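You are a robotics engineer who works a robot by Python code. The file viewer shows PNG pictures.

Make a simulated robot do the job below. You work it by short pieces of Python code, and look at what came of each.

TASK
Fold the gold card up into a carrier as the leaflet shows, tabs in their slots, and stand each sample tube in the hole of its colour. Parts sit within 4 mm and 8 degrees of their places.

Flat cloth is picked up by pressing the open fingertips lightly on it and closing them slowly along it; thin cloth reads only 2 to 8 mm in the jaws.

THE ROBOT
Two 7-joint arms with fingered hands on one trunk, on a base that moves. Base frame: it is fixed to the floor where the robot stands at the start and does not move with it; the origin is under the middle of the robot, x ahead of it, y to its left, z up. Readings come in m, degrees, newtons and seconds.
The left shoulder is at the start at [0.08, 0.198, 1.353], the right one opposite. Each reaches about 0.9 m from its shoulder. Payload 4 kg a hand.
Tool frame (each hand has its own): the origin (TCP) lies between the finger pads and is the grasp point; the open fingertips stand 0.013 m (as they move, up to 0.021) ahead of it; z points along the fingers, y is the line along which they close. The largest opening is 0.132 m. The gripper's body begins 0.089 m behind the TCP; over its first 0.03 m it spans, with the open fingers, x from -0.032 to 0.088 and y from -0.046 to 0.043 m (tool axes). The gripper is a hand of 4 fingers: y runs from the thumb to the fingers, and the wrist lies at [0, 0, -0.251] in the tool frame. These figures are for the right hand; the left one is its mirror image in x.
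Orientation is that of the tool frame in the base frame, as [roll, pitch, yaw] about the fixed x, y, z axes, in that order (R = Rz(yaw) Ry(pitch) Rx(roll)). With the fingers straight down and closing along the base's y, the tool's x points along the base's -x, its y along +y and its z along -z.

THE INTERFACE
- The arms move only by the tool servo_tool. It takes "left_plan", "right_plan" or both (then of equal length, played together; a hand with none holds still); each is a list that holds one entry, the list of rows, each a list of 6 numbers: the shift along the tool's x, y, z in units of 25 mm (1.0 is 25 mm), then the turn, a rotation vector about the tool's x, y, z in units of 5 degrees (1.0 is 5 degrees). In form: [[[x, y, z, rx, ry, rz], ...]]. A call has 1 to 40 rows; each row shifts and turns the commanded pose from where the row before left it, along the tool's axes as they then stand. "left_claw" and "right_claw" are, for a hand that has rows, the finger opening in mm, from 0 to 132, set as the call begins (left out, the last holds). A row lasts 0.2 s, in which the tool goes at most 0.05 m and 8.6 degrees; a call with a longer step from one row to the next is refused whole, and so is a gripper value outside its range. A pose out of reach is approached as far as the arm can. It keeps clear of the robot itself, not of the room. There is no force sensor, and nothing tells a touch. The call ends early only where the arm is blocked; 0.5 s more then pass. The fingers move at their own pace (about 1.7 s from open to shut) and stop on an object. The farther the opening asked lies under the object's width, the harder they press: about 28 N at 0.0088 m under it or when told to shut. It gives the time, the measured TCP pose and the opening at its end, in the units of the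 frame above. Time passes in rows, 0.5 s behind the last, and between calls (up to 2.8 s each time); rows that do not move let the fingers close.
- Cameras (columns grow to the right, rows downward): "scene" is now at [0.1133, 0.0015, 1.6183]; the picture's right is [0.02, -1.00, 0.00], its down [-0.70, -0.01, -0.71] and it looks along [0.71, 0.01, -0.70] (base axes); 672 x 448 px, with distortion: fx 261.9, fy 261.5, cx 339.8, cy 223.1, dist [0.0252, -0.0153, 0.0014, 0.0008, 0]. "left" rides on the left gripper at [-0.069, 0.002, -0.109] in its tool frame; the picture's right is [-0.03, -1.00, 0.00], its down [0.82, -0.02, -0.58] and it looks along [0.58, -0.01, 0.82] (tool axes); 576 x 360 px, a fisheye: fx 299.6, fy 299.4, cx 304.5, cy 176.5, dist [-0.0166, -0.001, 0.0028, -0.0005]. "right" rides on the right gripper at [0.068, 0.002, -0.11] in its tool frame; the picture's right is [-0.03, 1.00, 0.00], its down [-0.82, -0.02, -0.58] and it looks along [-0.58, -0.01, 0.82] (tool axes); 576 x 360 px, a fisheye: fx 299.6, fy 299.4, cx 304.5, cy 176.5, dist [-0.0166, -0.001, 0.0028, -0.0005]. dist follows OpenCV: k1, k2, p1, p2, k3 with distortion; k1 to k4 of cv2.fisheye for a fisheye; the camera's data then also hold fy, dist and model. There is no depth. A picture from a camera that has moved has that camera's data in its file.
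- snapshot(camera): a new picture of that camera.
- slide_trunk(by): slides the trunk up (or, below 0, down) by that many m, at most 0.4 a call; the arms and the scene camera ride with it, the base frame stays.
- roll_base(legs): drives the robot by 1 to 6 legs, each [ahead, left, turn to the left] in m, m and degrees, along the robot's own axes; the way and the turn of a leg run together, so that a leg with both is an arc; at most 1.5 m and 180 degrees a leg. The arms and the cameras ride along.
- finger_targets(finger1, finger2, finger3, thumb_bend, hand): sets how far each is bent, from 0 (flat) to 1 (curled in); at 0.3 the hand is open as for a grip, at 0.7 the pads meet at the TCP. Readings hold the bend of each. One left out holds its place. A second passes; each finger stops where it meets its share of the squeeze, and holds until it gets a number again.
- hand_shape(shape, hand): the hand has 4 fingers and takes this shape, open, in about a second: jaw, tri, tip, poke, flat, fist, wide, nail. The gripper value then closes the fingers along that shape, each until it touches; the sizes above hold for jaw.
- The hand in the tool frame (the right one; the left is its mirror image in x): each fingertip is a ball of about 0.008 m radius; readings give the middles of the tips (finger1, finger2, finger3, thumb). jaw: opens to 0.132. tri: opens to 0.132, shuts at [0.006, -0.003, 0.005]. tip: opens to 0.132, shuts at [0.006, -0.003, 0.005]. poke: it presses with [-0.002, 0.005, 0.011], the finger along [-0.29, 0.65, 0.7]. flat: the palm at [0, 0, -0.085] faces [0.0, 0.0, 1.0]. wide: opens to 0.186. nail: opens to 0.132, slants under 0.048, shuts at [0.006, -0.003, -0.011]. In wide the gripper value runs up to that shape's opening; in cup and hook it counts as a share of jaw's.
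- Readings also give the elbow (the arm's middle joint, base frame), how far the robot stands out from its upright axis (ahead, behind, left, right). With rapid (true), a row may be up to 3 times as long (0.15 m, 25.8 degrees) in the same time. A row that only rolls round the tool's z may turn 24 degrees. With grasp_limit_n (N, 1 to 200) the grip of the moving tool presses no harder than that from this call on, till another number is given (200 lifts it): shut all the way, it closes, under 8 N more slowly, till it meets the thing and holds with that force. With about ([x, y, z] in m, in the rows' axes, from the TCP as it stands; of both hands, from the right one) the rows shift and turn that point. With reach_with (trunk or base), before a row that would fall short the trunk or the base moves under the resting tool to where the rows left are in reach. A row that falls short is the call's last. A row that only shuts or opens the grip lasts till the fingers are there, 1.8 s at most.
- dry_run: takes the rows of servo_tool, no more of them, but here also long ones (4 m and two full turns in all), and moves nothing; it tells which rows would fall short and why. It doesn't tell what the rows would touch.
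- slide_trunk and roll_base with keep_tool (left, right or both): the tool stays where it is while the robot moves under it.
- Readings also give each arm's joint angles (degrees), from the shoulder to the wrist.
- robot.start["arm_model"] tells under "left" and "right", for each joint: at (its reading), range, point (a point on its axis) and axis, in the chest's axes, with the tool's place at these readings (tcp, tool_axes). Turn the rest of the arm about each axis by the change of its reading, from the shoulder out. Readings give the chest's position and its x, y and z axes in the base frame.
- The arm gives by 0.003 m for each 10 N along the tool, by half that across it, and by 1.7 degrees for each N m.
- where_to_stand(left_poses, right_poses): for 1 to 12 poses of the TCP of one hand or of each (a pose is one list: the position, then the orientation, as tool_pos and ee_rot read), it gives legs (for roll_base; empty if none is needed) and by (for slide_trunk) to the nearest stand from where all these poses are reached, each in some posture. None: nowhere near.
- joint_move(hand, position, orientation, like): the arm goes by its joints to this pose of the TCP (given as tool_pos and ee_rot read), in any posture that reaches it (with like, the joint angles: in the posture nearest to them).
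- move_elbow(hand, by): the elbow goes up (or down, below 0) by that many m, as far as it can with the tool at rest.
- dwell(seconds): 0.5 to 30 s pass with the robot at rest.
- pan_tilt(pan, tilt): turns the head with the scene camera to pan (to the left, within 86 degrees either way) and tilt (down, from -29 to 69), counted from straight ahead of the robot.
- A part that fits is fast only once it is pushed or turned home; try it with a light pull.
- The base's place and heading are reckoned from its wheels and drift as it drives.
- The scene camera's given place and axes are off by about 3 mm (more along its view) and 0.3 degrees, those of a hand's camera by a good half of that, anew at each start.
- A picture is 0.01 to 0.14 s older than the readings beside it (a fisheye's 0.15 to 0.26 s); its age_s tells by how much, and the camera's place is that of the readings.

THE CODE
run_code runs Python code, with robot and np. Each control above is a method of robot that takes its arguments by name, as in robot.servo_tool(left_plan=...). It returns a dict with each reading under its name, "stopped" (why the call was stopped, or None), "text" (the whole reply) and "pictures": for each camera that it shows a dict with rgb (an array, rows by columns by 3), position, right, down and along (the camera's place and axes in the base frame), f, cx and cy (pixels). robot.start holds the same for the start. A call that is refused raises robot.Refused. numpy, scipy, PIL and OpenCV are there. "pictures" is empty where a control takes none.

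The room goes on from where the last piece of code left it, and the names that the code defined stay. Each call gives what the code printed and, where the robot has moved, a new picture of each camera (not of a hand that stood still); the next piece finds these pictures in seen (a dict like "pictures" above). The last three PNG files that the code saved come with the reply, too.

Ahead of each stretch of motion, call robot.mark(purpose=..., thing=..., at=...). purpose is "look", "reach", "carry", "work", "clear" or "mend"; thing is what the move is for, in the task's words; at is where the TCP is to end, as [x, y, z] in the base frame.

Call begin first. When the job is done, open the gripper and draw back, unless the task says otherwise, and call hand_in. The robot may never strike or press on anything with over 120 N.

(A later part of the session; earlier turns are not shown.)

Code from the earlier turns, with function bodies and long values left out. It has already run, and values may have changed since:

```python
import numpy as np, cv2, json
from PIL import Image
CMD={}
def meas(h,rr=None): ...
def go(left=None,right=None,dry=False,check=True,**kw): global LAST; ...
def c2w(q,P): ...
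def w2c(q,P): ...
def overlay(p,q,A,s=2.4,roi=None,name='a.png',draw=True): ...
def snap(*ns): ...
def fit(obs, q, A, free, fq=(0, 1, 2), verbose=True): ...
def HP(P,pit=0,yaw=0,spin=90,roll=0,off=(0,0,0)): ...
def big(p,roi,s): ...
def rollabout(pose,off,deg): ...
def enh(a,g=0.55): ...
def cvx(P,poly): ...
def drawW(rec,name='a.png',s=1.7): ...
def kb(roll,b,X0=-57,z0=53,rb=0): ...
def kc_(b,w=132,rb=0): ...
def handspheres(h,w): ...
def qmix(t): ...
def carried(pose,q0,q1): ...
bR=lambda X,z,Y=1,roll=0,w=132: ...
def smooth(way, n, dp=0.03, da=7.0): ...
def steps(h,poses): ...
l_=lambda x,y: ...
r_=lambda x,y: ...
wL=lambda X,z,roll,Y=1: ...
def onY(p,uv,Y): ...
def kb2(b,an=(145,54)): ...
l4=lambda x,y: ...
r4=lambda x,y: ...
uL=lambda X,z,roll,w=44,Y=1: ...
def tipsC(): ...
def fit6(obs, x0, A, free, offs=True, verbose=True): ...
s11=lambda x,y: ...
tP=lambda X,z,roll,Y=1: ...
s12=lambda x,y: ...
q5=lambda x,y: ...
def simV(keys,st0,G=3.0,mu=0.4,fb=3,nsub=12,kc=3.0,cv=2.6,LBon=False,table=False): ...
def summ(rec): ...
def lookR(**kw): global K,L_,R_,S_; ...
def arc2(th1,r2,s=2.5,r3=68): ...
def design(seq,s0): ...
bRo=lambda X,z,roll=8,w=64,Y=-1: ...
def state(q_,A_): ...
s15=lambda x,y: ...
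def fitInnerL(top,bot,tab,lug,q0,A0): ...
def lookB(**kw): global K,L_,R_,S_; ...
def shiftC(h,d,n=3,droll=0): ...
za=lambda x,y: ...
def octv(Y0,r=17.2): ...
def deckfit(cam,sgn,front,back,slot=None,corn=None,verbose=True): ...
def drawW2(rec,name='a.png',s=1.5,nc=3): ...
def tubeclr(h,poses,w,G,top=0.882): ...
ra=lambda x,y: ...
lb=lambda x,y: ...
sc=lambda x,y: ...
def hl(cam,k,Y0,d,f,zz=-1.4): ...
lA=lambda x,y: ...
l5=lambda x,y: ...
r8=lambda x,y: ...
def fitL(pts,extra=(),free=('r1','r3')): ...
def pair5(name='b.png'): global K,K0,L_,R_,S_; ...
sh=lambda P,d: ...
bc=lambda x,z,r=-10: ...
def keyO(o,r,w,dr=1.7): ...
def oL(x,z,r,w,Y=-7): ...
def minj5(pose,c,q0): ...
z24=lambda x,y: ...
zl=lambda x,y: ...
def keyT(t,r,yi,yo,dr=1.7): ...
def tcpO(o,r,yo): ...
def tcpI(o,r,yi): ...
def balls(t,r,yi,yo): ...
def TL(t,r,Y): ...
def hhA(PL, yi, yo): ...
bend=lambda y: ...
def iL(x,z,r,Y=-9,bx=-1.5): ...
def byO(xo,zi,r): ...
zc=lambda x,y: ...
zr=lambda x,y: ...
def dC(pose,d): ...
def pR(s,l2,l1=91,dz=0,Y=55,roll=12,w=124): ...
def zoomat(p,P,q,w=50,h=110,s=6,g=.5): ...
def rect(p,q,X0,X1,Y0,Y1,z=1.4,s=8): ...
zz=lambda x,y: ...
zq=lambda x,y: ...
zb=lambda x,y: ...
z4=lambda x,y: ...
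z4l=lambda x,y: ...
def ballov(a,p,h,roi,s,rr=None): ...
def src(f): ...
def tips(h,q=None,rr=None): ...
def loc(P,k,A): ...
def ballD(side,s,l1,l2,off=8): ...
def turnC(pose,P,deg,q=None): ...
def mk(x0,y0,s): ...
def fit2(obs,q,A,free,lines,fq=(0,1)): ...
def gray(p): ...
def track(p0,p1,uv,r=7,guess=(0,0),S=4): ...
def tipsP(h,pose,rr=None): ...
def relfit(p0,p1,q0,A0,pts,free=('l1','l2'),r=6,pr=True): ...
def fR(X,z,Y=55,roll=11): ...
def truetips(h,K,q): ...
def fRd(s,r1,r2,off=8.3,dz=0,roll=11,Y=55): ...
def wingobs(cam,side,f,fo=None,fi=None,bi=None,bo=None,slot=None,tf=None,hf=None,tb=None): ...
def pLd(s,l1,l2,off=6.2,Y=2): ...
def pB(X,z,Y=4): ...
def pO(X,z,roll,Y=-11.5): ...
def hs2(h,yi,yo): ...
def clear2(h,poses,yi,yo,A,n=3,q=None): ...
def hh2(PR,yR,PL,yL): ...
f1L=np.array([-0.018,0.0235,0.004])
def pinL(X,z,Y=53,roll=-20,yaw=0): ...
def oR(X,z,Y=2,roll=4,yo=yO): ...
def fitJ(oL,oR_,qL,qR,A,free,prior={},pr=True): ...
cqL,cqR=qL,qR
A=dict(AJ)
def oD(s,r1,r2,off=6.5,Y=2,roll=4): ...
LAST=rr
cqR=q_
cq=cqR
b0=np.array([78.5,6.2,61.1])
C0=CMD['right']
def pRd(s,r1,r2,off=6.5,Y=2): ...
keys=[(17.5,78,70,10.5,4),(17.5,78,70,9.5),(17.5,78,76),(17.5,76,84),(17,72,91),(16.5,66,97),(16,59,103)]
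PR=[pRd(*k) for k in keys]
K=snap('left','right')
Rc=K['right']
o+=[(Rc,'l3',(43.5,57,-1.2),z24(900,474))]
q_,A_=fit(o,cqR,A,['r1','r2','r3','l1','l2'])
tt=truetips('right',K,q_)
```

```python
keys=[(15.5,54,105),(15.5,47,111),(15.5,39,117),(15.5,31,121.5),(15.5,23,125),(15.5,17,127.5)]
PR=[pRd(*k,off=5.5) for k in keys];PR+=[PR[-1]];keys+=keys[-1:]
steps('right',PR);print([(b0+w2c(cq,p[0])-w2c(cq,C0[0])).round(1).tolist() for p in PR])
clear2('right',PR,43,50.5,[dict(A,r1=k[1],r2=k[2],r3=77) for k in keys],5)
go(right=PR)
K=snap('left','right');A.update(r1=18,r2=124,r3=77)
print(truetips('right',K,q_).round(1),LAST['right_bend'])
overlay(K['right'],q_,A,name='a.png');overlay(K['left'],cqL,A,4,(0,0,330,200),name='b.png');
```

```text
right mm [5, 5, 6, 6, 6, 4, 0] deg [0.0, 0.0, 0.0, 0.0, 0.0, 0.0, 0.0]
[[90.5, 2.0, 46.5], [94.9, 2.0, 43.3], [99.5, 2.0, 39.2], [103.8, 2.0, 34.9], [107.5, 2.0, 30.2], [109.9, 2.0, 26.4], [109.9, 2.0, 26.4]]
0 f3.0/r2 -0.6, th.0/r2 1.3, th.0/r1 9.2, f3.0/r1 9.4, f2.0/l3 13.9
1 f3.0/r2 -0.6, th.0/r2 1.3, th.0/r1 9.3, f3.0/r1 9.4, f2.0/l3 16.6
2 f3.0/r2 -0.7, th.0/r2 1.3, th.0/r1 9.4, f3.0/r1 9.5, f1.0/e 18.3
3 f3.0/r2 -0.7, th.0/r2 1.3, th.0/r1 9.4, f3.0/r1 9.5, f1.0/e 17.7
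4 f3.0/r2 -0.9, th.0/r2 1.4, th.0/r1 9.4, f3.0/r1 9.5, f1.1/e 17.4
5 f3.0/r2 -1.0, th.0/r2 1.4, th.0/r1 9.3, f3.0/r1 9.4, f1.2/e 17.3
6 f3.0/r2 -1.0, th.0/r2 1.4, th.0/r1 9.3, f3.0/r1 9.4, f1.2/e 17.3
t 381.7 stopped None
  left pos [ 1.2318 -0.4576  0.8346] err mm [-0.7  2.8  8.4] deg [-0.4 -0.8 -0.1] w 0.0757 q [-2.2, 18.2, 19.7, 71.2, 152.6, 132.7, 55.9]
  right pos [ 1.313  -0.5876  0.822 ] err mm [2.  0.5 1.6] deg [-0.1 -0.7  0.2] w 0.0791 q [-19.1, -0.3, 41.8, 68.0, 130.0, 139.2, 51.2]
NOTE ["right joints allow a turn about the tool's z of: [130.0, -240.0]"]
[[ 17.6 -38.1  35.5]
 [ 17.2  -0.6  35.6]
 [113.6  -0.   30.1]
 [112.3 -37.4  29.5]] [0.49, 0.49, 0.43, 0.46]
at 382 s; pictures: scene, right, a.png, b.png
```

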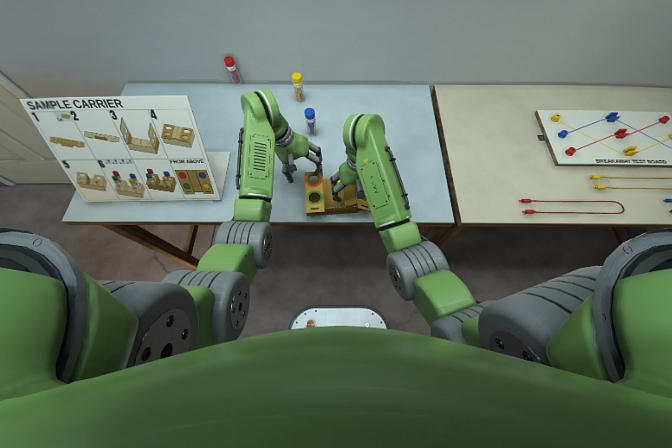

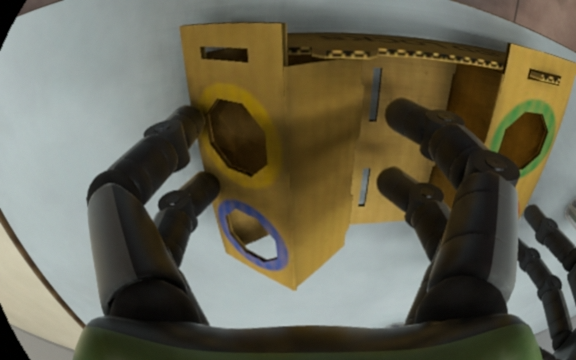

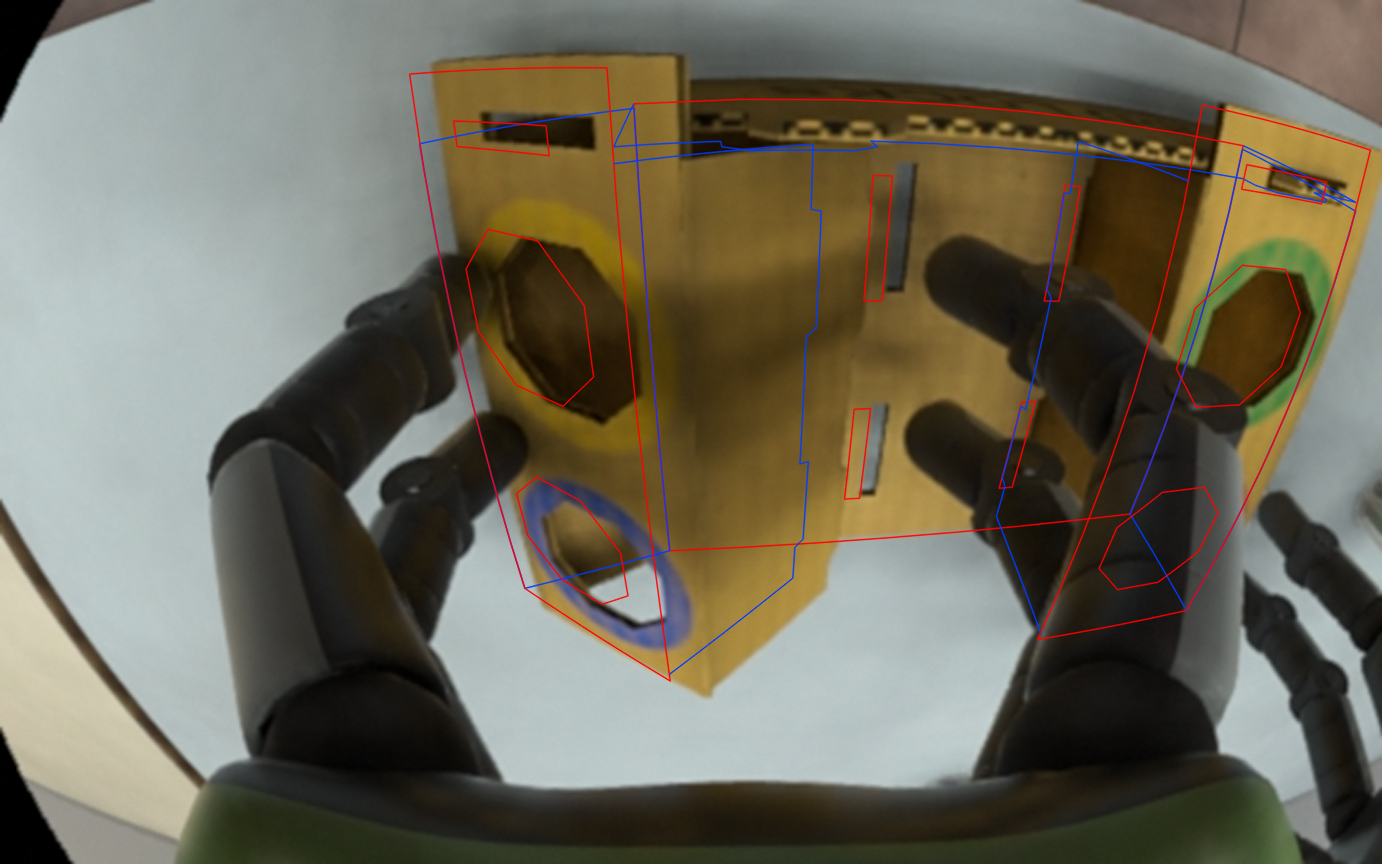

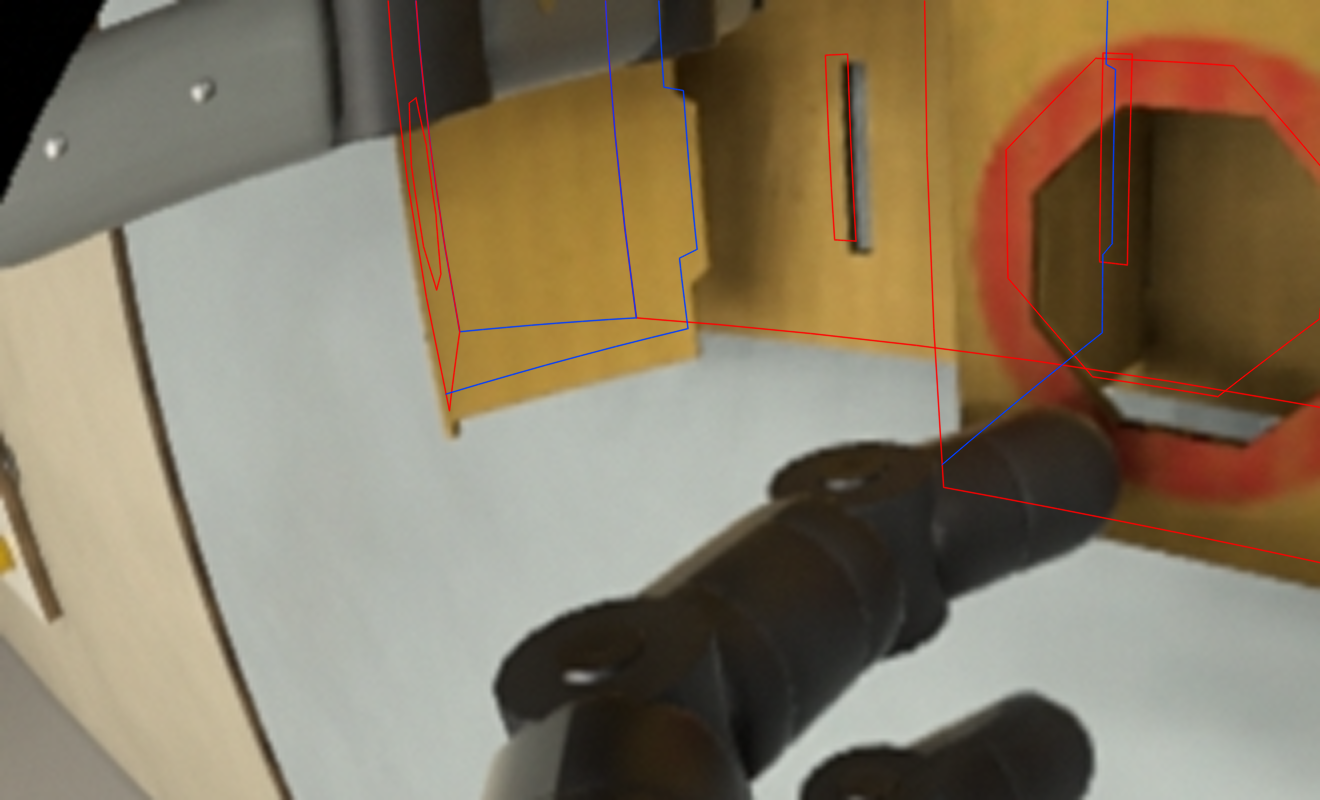

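```python
Rc=K['right']
o=wingobs(Rc,'r',z24,fo=(431,62),fi=(680,55),bi=(709,698),bo=(541,604),slot=[(594,115),(482,111),(484,140),(596,151)],tb=(828,588))
o+=wingobs(Rc,'l',z24,fi=(1226,103),slot=[(1273,164),(1347,184),(1342,205),(1269,186)])
o+=[(Rc,'base',p+(1.2,),z24(*u)) for p,u in(((26.2,-46.5),(896,163)),((21.8,-46.5),(917,163)),((26.2,-15.5),(885,292)),((21.8,-15.5),(903,293)),((26.2,46.5),(861,495)),((21.8,46.5),(875,495)),((21.8,15.5),(888,404)))]
q_,A_=fit(o,cqR,A,['r1','r2','r3','l1','l2'])
tt=truetips('right',K,q_);print(tt.round(1),loc(tt,'r2',A_).round(1));print(LAST['left_bend'],LAST['left_fingertips'])
overlay(Rc,q_,A_,name='a.png');
```

```text
[0.838  0.084  5.1346 0.7825] {'e': 89.0, 'r1': 29.6, 'r2': 114.8, 'r3': 77.0, 'l1': 89.5, 'l2': 90.3, 'l3': 91.0} res [[-1.4, -0.3], [-1.2, -0.5], [-0.7, 0.9], [-0.3, 0.3], [0.3, -0.5], [0.6, 0.4], [0.2, 0.1], [0.7, -0.4], [0.7, -1.0], [1.0, -0.2], [-0.2, -0.4], [0.3, -1.0], [0.1, -0.7], [-0.8, 0.4], [0.2, 2.5], [-0.6, 2.8], [-0.0, 1.4], [-0.1, 1.0], [-0.1, 0.2], [0.3, -0.2], [0.4, -0.0]]
[[ 22.6 -36.2  35.5]
 [ 22.    1.3  35.6]
 [118.3   2.4  30.1]
 [117.3 -35.   29.5]] [[ 83.5 -36.2 -43.1]
 [ 84.    1.3 -43.4]
 [  2.5   2.4   8.3]
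 [  3.  -35.    7.2]]
[0.63, 0.61, 0.33, 0.35] [[-0.0179, 0.0193, 0.006], [0.0181, 0.0221, 0.0046], [0.0177, -0.0691, 0.0047], [-0.0184, -0.0722, 0.0049]]
at 382 s; pictures: a.png
```

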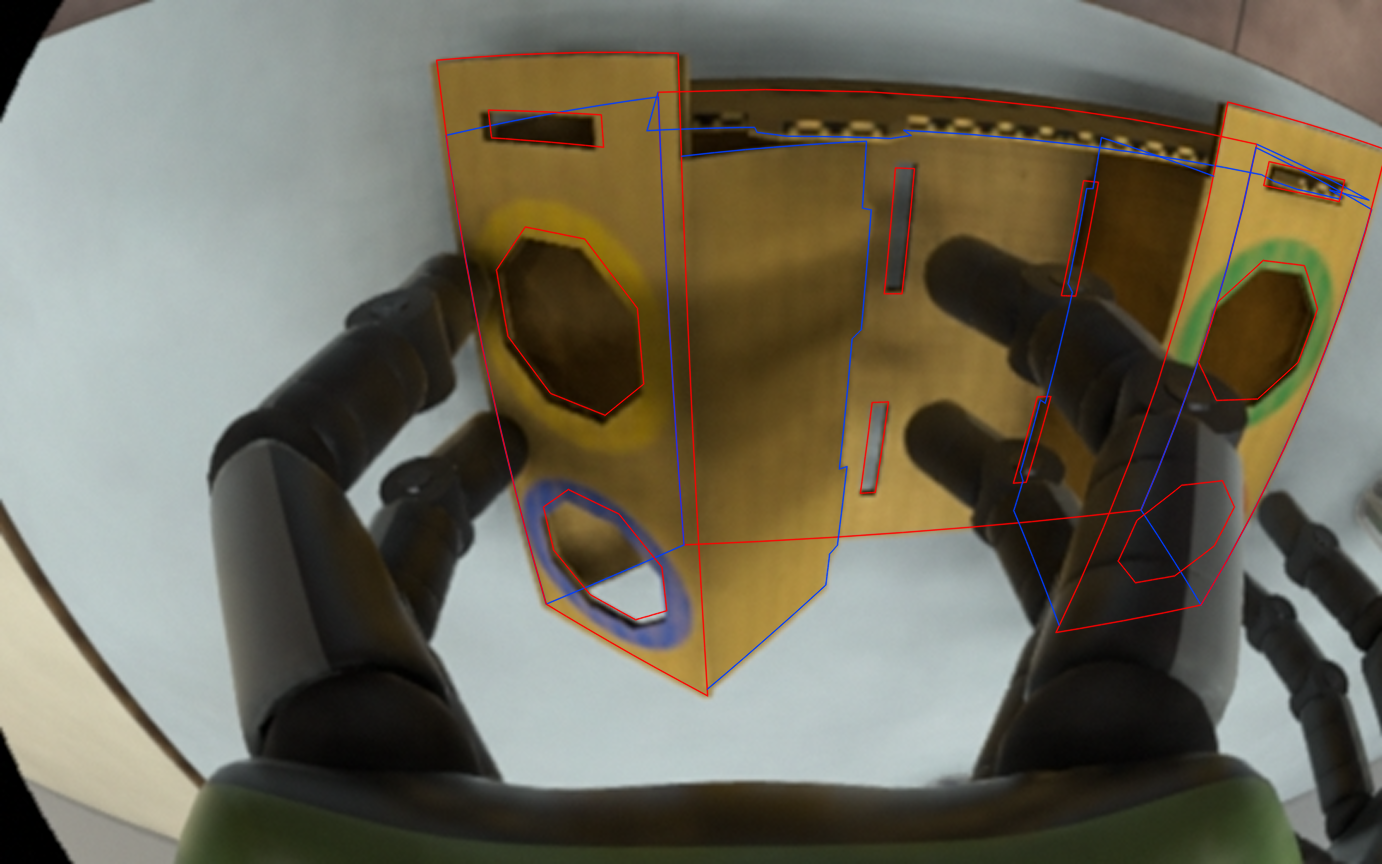

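```python
Lc=K['left'];f=mk(0,0,4)
ol=[(Lc,'r2',(54.5,63.5,-1.2),f(451,438)),(Lc,'r3',(43.5,57,-1.2),f(699,357)),(Lc,'base',(24,46.5,1.2),f(861,253)),(Lc,'base',(24,15.5,1.2),f(853,62)),
    (Lc,'r3',(46.5,18,-1.2),f(696,106)),(Lc,'r3',(46.5,44,-1.2),f(709,268))]
Image.fromarray(enh(big(Lc,(0,0,576,360),2.4),0.7)).save('b.png')
qL,qR,AJ=fitJ(ol,o,[0.835,0.085,5.2,0.7825],q_,A_,['r1','r2','r3','l1'])
a=overlay(Rc,qR,AJ,5,(100,80,340,300),name=None)
ballov(a,Rc,'right',np.array((100,80,340,300)),5);Image.fromarray(a).save('a.png')
Image.fromarray(overlay(snap('scene')['scene'],qR,AJ,10,(295,150,385,230),name=None)).save('c.png')
```

```text
[0.8343 0.0881 5.2455 0.7825] [0.838  0.0839 5.1567 0.7825] {'e': 89.0, 'r1': 29.4, 'r2': 115.0, 'r3': 76.5, 'l1': 90.2, 'l2': 88.8, 'l3': 91.0} [[-1.9, 0.8], [0.5, -1.0], [-0.2, -0.2], [-0.2, 0.4], [0.2, -0.7], [0.4, 0.5], [-1.4, -0.3], [-1.4, -0.5], [-0.8, 0.7], [-0.3, 0.2], [0.6, -0.3], [0.4, 0.4], [0.1, 0.1], [0.7, -0.4], [0.6, -1.1], [1.3, -0.0], [-0.1, -0.2], [0.1, -1.1], [-0.1, -0.8], [-0.7, 0.7], [0.2, 2.4], [-0.6, 2.7], [0.0, 1.4], [-0.0, 0.9], [-0.1, 0.2], [0.4, -0.2], [0.5, -0.0]]
at 382 s; pictures: b.png, a.png, c.png
```

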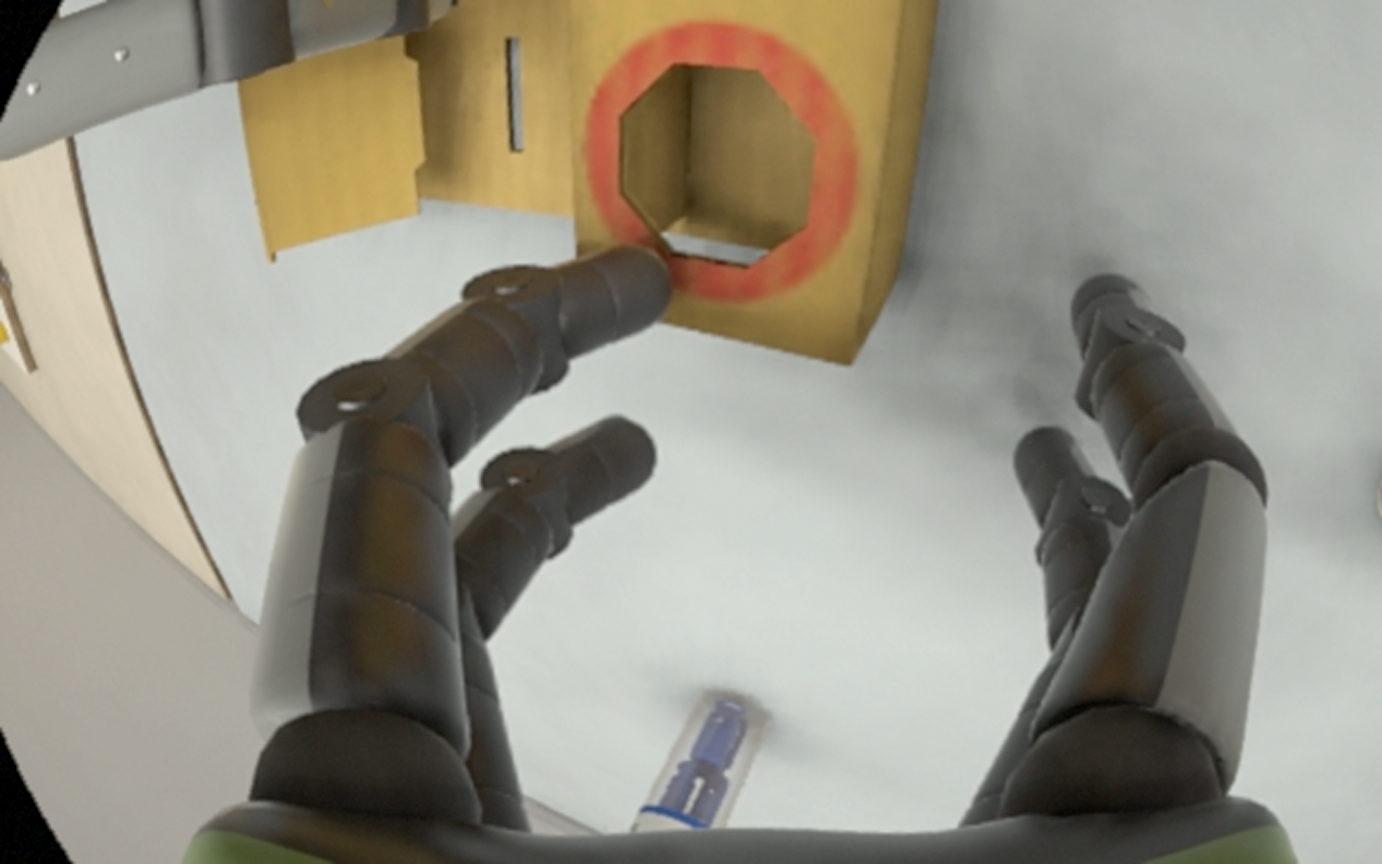

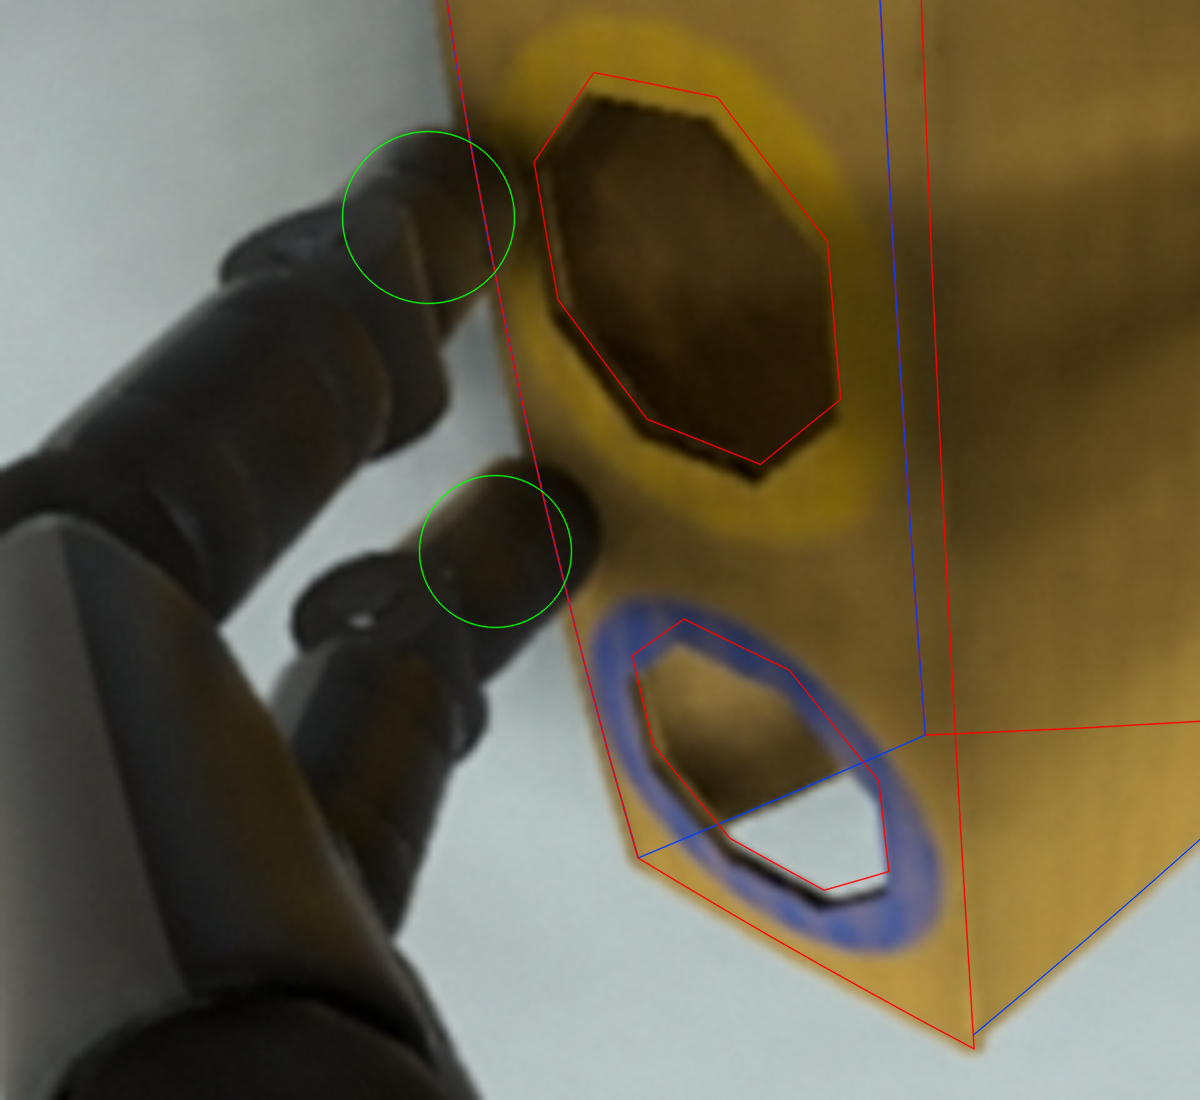

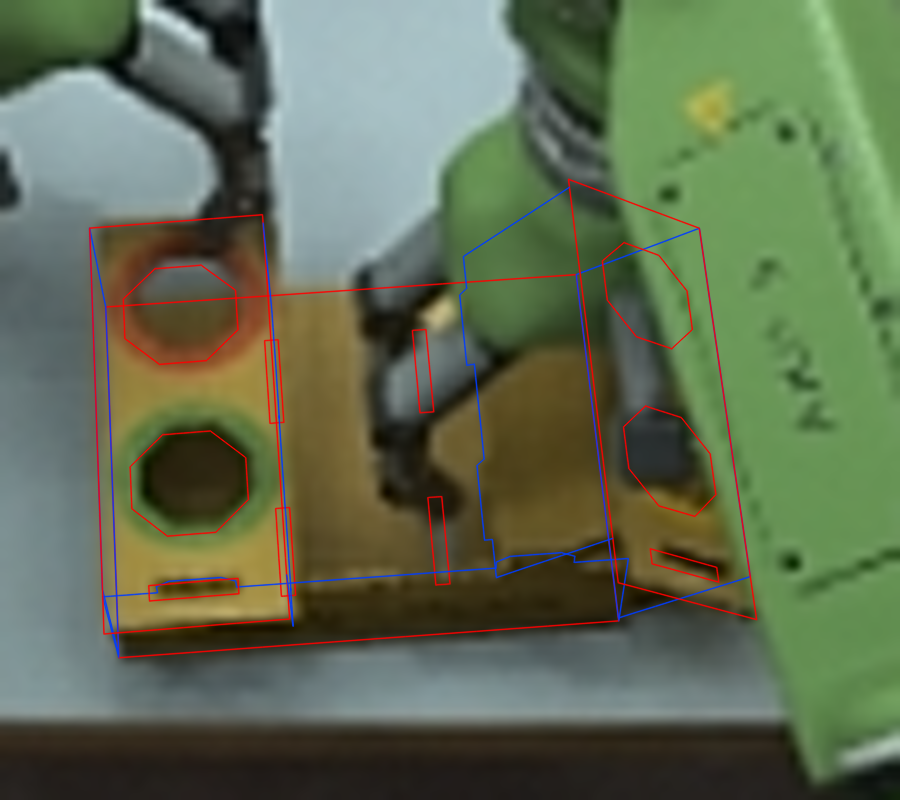

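```python
bw=c2w(cqR,(109.9,2,26.4))[0]
cqL,cqR=qL,qR;cq=cqR;A=dict(AJ)
b0=w2c(cq,bw)[0] if np.ndim(w2c(cq,bw))==2 else w2c(cq,bw);C0=CMD['right'];print(b0.round(1))
def pB(X,z,Y=3,roll=4): return rollabout(dC(C0,np.array([X,Y,z])-b0),(0,-0.0505,0.0055),roll-4)
PR=[pB(*k) for k in((115,30),(115,35),(114,40),(112.5,45),(112,48))]
clear2('right',PR,53,50.5,[dict(A,r1=a,r2=b) for a,b in((31,110),(37,100),(44,92),(50,85),(51,84))],5)
robot.mark(purpose='clear',thing='right wing after setting its deck crease',at=PR[-1][0].tolist())
rr=robot.finger_targets(finger1=0.425,finger2=0.425,hand='right');LAST=rr;print(rr['right_bend'])
go(right=PR)
K=snap('left','right');A.update(r1=51,r2=84,r3=77)
print(truetips('right',K,cqR).round(1),LAST['right_bend'])
overlay(K['right'],cqR,A,name='a.png');overlay(K['left'],cqL,A,4,(0,0,330,200),name='b.png');
```

```text
[113.6   5.2  26.4]
0 f3.0/r2 -0.9, th.0/r2 -0.6, th.0/r1 1.2, f3.0/r1 1.3, f1.1/e 17.7
1 f3.0/r2 1.2, th.0/r2 1.5, f3.0/r1 2.7, th.0/r1 2.8, f1.0/r3 14.2
2 f3.0/r2 3.5, th.0/r2 3.8, f3.0/r1 4.4, th.0/r1 4.5, f1.0/r3 11.8
3 f3.0/r2 6.0, th.0/r2 6.4, f3.0/r1 6.9, th.0/r1 7.0, f1.0/r3 10.4
4 f3.0/r2 7.9, th.0/r2 8.2, f3.0/r1 9.1, th.0/r1 9.3, f1.0/r3 11.5
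[0.42, 0.42, 0.41, 0.43]
t 384.8 stopped None
  left pos [ 1.2311 -0.4582  0.8334] err mm [-1.4  2.2  7.2] deg [-0.6 -0.8 -0. ] w 0.0848 q [-2.1, 18.1, 19.6, 71.3, 152.9, 132.5, 55.9]
  right pos [ 1.308  -0.5883  0.8399] err mm [-0.7  1.2 -2.1] deg [ 0.1 -0.   0.3] w 0.09 q [-19.1, -1.6, 46.1, 67.6, 127.0, 144.3, 47.5]
NOTE ["right joints allow a turn about the tool's z of: [140.0, -230.0]"]
[[  9.1 -35.   57.8]
 [  8.5   0.3  57.3]
 [115.7   2.5  50.3]
 [113.7 -34.6  49.6]] [0.42, 0.42, 0.43, 0.43]
at 385 s; pictures: scene, right, left, a.png, b.png
```

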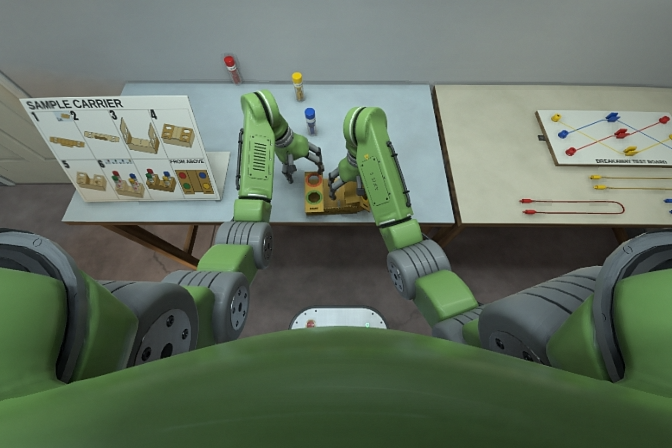

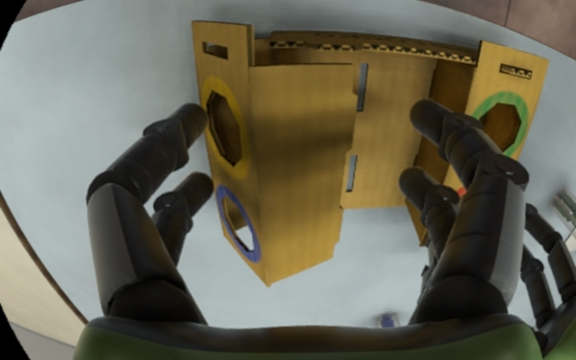

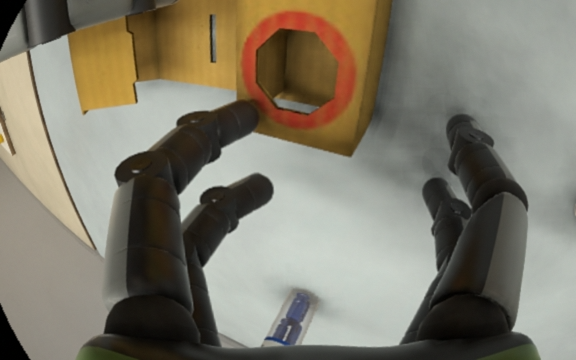

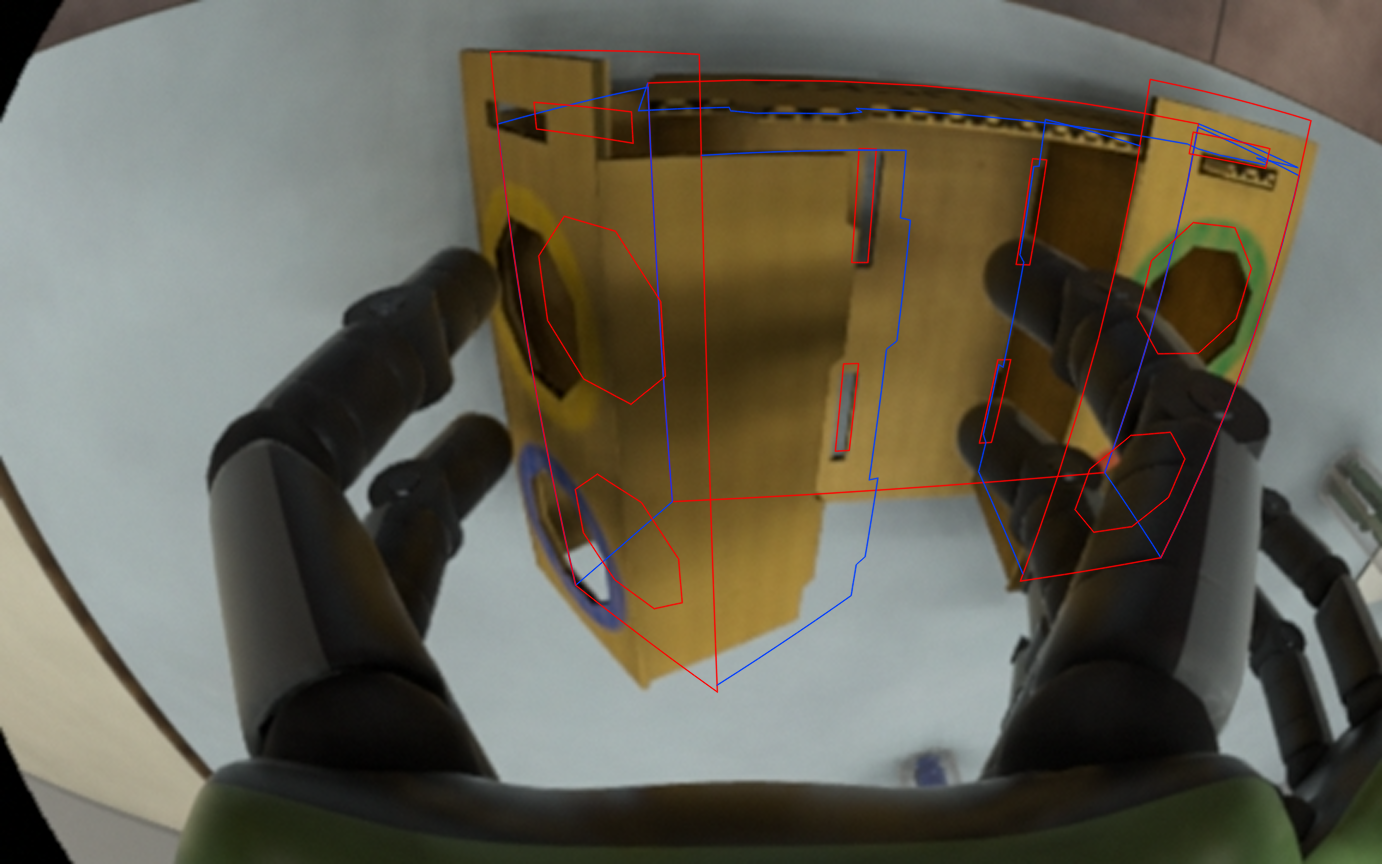

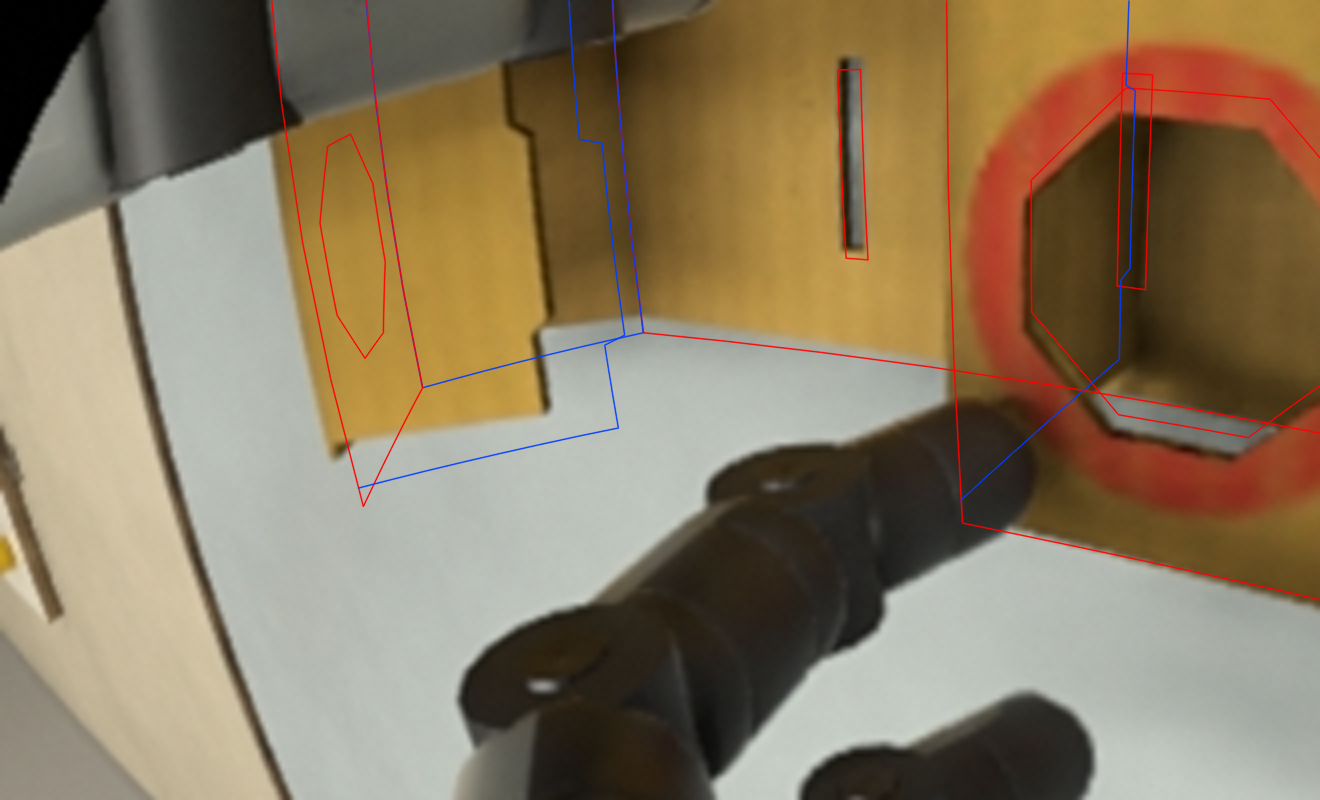

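```python
Rc=K['right'];Lc=K['left'];f=mk(0,0,4)
o=wingobs(Rc,'r',z24,fo=(459,49),fi=(594,59),bi=(646,690),bo=(537,563),slot=[(545,119),(486,100),(488,124),(546,142)],tb=(799,618),tf=(846,153))
o+=wingobs(Rc,'l',z24,fi=(1157,98),fo=(1318,143),slot=[(1204,156),(1277,171),(1274,190),(1200,176)])
o+=[(Rc,'base',p+(1.2,),z24(*u)) for p,u in(((21.8,-46.5),(882,152)),((26.2,-15.5),(855,267)),((21.8,-15.5),(871,268)),((26.2,46.5),(831,460)),((21.8,46.5),(844,460)),((21.8,15.5),(857,372)))]
ol=[(Lc,'r2',(54.5,63.5,-1.2),f(331,460)),(Lc,'r3',(43.5,57,-1.2),f(545,413)),(Lc,'base',(24,46.5,1.2),f(855,250)),(Lc,'base',(24,15.5,1.2),f(851,58)),
    (Lc,'r3',(46.5,18,-1.2),f(530,137)),(Lc,'r3',(46.5,44,-1.2),f(548,316)),(Lc,'base',(77,63.5,1.2),f(640,317))]
A.update(r1=40,r2=86)
qL,qR,AJ=fitJ(ol,o,cqL,cqR,A,['r1','r2','r3','l1'])
print(LAST['left_bend'],LAST['left_fingertips']);print(truetips('left',K,qL).round(1));print(truetips('right',K,qR).round(1))
a=overlay(Lc,qL,AJ,5,(100,0,380,200),name=None);ballov(a,Lc,'left',np.array((100,0,380,200)),5);Image.fromarray(a).save('a.png')
```

```text
[0.8323 0.0867 3.6812 0.7825] [0.8379 0.0866 3.6209 0.7825] {'e': 89.0, 'r1': 32.9, 'r2': 92.2, 'r3': 77.6, 'l1': 88.1, 'l2': 90.9, 'l3': 91.0} [[-2.0, 0.7], [0.1, -0.6], [0.2, -0.2], [0.3, -0.0], [-0.4, -0.5], [0.4, 1.4], [-0.6, 0.2], [0.5, 0.6], [-1.7, 0.8], [-2.1, -1.9], [-0.4, -1.9], [0.7, 3.1], [-0.2, -2.7], [0.7, -2.2], [0.9, -0.0], [0.9, 0.4], [1.0, 0.6], [1.1, 0.1], [1.6, -0.1], [-0.2, -1.9], [0.1, -0.7], [-0.6, -0.5], [-0.5, -1.4], [-0.6, 2.5], [-1.0, 1.6], [-1.0, 1.3], [-0.2, -0.7], [0.2, -0.9], [-0.3, -0.2]]
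[0.57, 0.61, 0.33, 0.35] [[-0.0174, 0.0283, 0.007], [0.0181, 0.0221, 0.0046], [0.0177, -0.0691, 0.0047], [-0.0184, -0.0722, 0.0049]]
[[ -25.5   53.9   52.8]
 [ -33.9   89.1   52.6]
 [-118.9   84.4   19.8]
 [-120.    48.2   18.7]]
[[  9.9 -37.5  57.8]
 [  8.3  -2.2  57.3]
 [115.5   2.9  50.3]
 [114.5 -34.2  49.6]]
at 385 s; pictures: a.png
```

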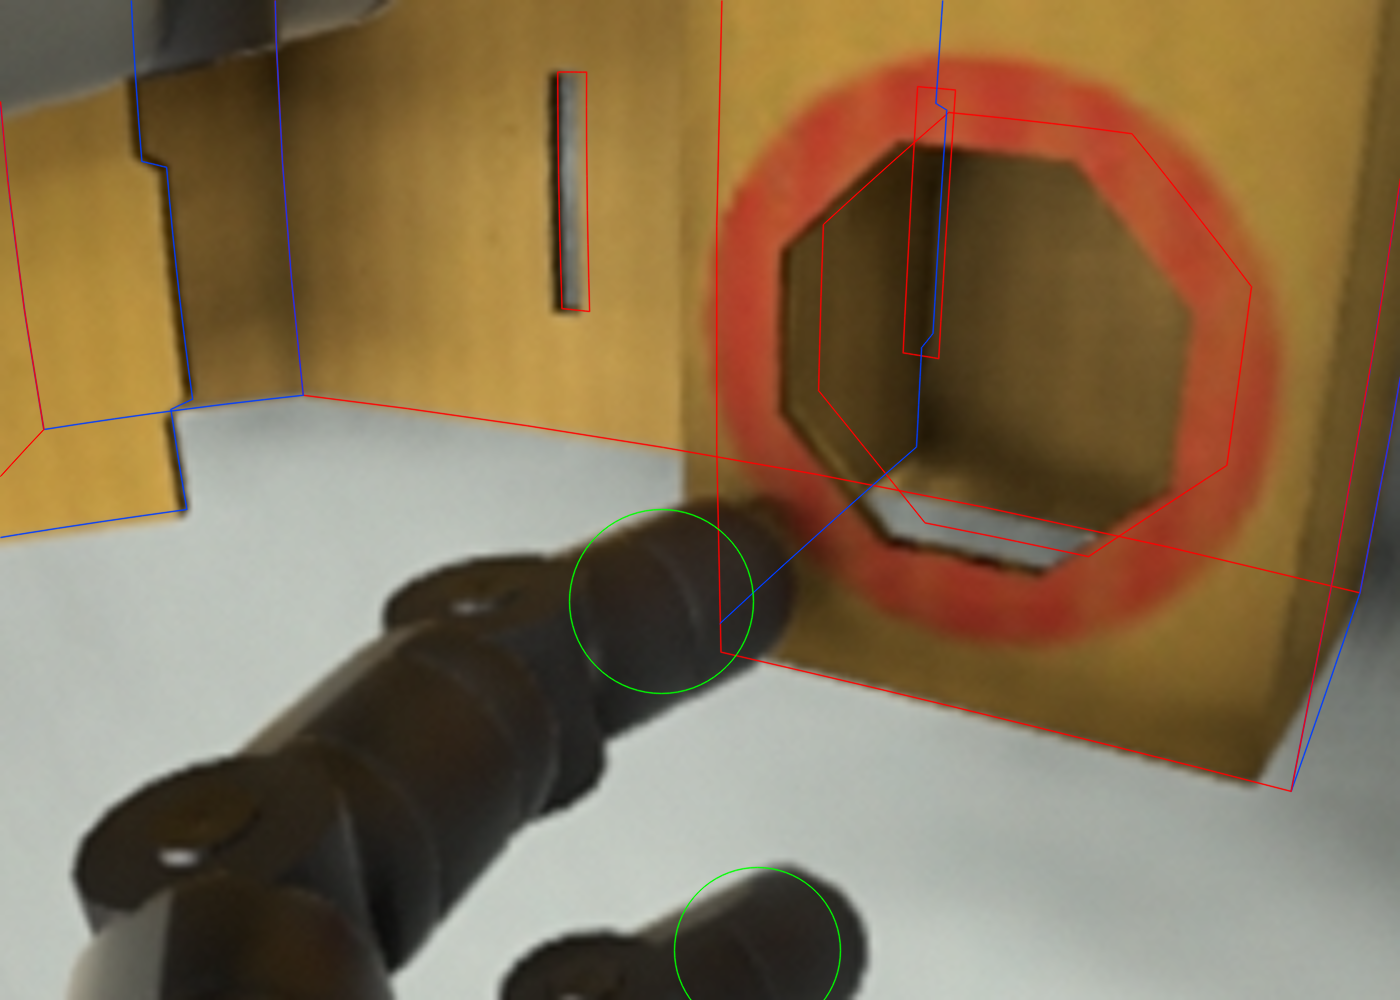

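```python
cqL,cqR=qL,qR;A=dict(AJ);A.update(l1=92,l2=87)
cq=cqL
nomL={'left_fingertips':[f1L.tolist()]*4}
print('left cmd ball',tipsP('left',CMD['left'],nomL)[0].round(1))
L0=CMD['left']
PL=[dC(L0,d) for d in((0,0,5),(-2,0,10),(-6,0,10),(-8,0,7),(-8,0,4),(-8,0,1.5))]
cq=cqR
tt=truetips('right',K,cqR);tc=tipsP('right',CMD['right']);print((tt-tc).round(1),tc.round(1))
oo=np.array([0,-0.0505,0.0055])
corr=np.array([1.0,1.5,-0.5])
def pO(X,z,roll,Y=8,yaw=-0.5): return HP(np.array([X,Y,z])-corr,0,yaw,90,roll,off=(-0.018,-0.0505,0.0055))
keys=[(120,47,4,4),(125.5,39,4,6),(127.5,30,4),(126,22,4),(124,20,4),(119.5,24.5,3.5),(114.4,29,2.5),(108,32.5,1.5),(103,34,.5),(98.5,35,0)]
ang=[33,33,33,33,33,41,50,60,66,72]
PR=[pO(*k) for k in keys];steps('right',PR)
clear2('right',PR,53.5,50.5,[dict(A,r1=a) for a in ang],4)
hh2(PR,(53,51),PL,(23.5,68))
keys2=[(95,36.5,-2),(91,38,-4),(87.5,39,-6),(85,39,-7)]
PR2=[pO(*k) for k in keys2]
clear2('right',PR2,30,50.5,[dict(A,r1=a,r2=b,r3=c) for a,b,c in((77,92,78),(83,92,78),(88,88.5,79),(91,86,80))],5)
Ef=[pO(86,38,-15.5)];hh2(PR2+Ef,(23,51),[PL[-1]],(23.5,68));clear2('right',Ef,23,50.5,dict(A,r1=91,r2=88,r3=92),6)
go(left=PL,right=PR+PR2+[pO(85.5,39,-11)]+Ef,dry=True);
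```

```text
left cmd ball [-28.   51.9  48. ]
[[ 0.7  1.8 -0.4]
 [ 0.6  1.8 -0.4]
 [ 0.5  2.3 -0.4]
 [ 0.7  2.3 -0.4]] [[  9.2 -39.2  58.2]
 [  7.8  -4.   57.6]
 [114.9   0.7  50.6]
 [113.8 -36.5  50. ]]
right mm [8, 10, 9, 8, 3, 6, 6, 7, 5, 5] deg [2.8, 0.0, 0.0, 0.0, 0.0, 0.5, 1.0, 1.0, 1.0, 0.5]
0 f3.0/r2 8.8, th.0/r2 10.7, th.0/r1 15.3, f3.0/r1 15.4
1 th.0/r2 8.4, f3.0/r2 8.7, th.0/r1 9.8, f3.0/r1 10.1
2 th.0/r2 4.9, th.0/r1 5.0, f3.0/r1 5.2, f3.0/r2 5.2
3 th.0/r2 1.7, th.0/r1 1.8, f3.0/r1 2.0, f3.0/r2 2.0
4 th.0/r2 0.2, th.0/r1 0.3, f3.0/r1 0.4, f3.0/r2 0.5
5 th.1/r2 -0.6, th.1/r1 -0.4, f3.1/r1 -0.3, f3.1/r2 -0.2
6 th.1/r2 -0.9, th.1/r1 -0.8, f3.1/r1 -0.6, f3.1/r2 -0.6
7 th.1/r2 -1.2, th.1/r1 -1.1, f3.1/r1 -0.9, f3.1/r2 -0.9
8 th.1/r2 -2.2, th.1/r1 -2.0, f3.1/r1 -1.9, f3.1/r2 -1.9
9 th.1/r2 -2.4, th.1/r1 -2.2, f3.1/r1 -2.1, f3.1/r2 -2.1
0:f2.4/f1.5 49 | 1:f2.5/f1.4 54 | 2:f2.6/f1.4 58 | 3:f2.6/f1.4 59 | 4:f2.6/f1.4 57 | 5:f2.6/f1.4 53 | 6:f2.5/f1.4 48 | 7:f2.5/f1.4 43 | 8:f2.8/f1.6 39 | 9:f2.8/f1.7 36
0 th.1/r2 -2.4, th.1/r1 -2.3, f3.1/r1 -2.1, f3.1/r2 -2.1, f2.0/r3 2.8
1 th.1/r2 -2.0, th.1/r1 -1.9, f3.1/r1 -1.8, f3.1/r2 -1.7, f2.0/r3 4.9
2 th.1/r2 -1.8, th.1/r1 -1.7, f3.1/r1 -1.5, f3.1/r2 -1.5, f2.0/r3 5.0
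3 th.1/r2 -2.1, th.1/r1 -1.9, f3.1/r1 -1.8, f3.1/r2 -1.8, f1.4/l3 4.7
0:f2.8/f1.6 37 | 1:f2.8/f1.6 34 | 2:f2.8/f1.5 31 | 3:f2.8/f1.5 30 | 4:wrist/wrist 21
0 th.1/r2 -2.1, th.1/r1 -2.0, f3.1/r1 -1.8, f3.1/r2 -1.8, f2.0/r3 -0.0, f1.6/l3 0.1
every row is in reach
left fingertips at the last pose, as now bent (base frame): [[1.244, -0.483, 0.83], [1.251, -0.448, 0.83], [1.17, -0.418, 0.799], [1.155, -0.451, 0.798]]
right fingertips at the last pose, as now bent (base frame): [[1.232, -0.565, 0.793], [1.247, -0.533, 0.792], [1.341, -0.573, 0.822], [1.325, -0.607, 0.821]]
at 385 s; pictures: scene
```

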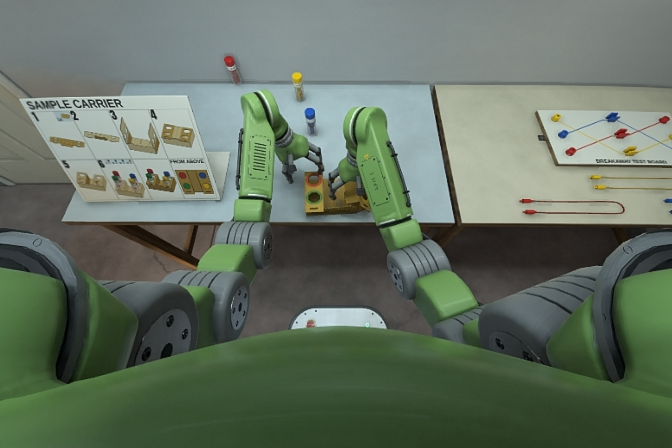

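```python
keys=[(118,49,4,4),(121.5,45,4,5),(125.5,39,4,6),(127.5,32,4),(128,26,4),(127,21.5,4),(124.5,20,4),(119.5,24.5,3.5),(114.4,29,2.5),(108,32.5,1.5),(103,34,.5),(99,35,0)]
PR=[pO(*k) for k in keys]
robot.mark(purpose='work',thing='right side wall and deck: fold up onto the end wall tab',at=PR[-1][0].tolist())
go(left=PL,right=PR)
K=snap('left','right');A.update(r1=70,r2=92,r3=77.5)
print(truetips('right',K,cqR).round(1),LAST['right_bend'],LAST['left_bend']);print(truetips('left',K,cqL).round(1))
overlay(K['right'],cqR,A,name='a.png');overlay(K['left'],cqL,A,4,(0,0,360,200),name='b.png');
```

```text
t 387.7 stopped None
  left pos [ 1.2235 -0.4552  0.8364] err mm [-1.7  2.   8.7] deg [-0.8 -1.1 -0.2] w 0.0802 q [-1.1, 17.9, 20.2, 71.1, 152.2, 134.1, 54.1]
  right pos [ 1.2981 -0.5746  0.8231] err mm [ 0.2  0.9 -0.4] deg [-0.   0.2  0.1] w 0.0863 q [-22.8, 3.8, 40.0, 65.0, 126.3, 139.9, 55.9]
NOTE ["left joints allow a turn about the tool's z of: [230.0, -110.0]", "right joints allow a turn about the tool's z of: [120.0, -240.0]"]
Traceback (most recent call last):
  File "code415", line 5, in <module>
    K=snap('left','right');A.update(r1=70,r2=92,r3=77.5)
  File "code61", line 42, in snap
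    K={n:C(robot.snapshot(camera=n)['pictures'][n],n) for n in (ns or('scene','left','right'))};HIST.append(K);return K
         ~^^^^^^^^^^^^^^^^^^^^^^^^^^^^^^^^^^^^^^^^^^^
  File "code26", line 4, in C
    p=dict(p);p['name']=n;return corr(p)
                                 ~~~~^^^
TypeError: 'numpy.ndarray' object is not callable
at 388 s; pictures: scene, right, left
```

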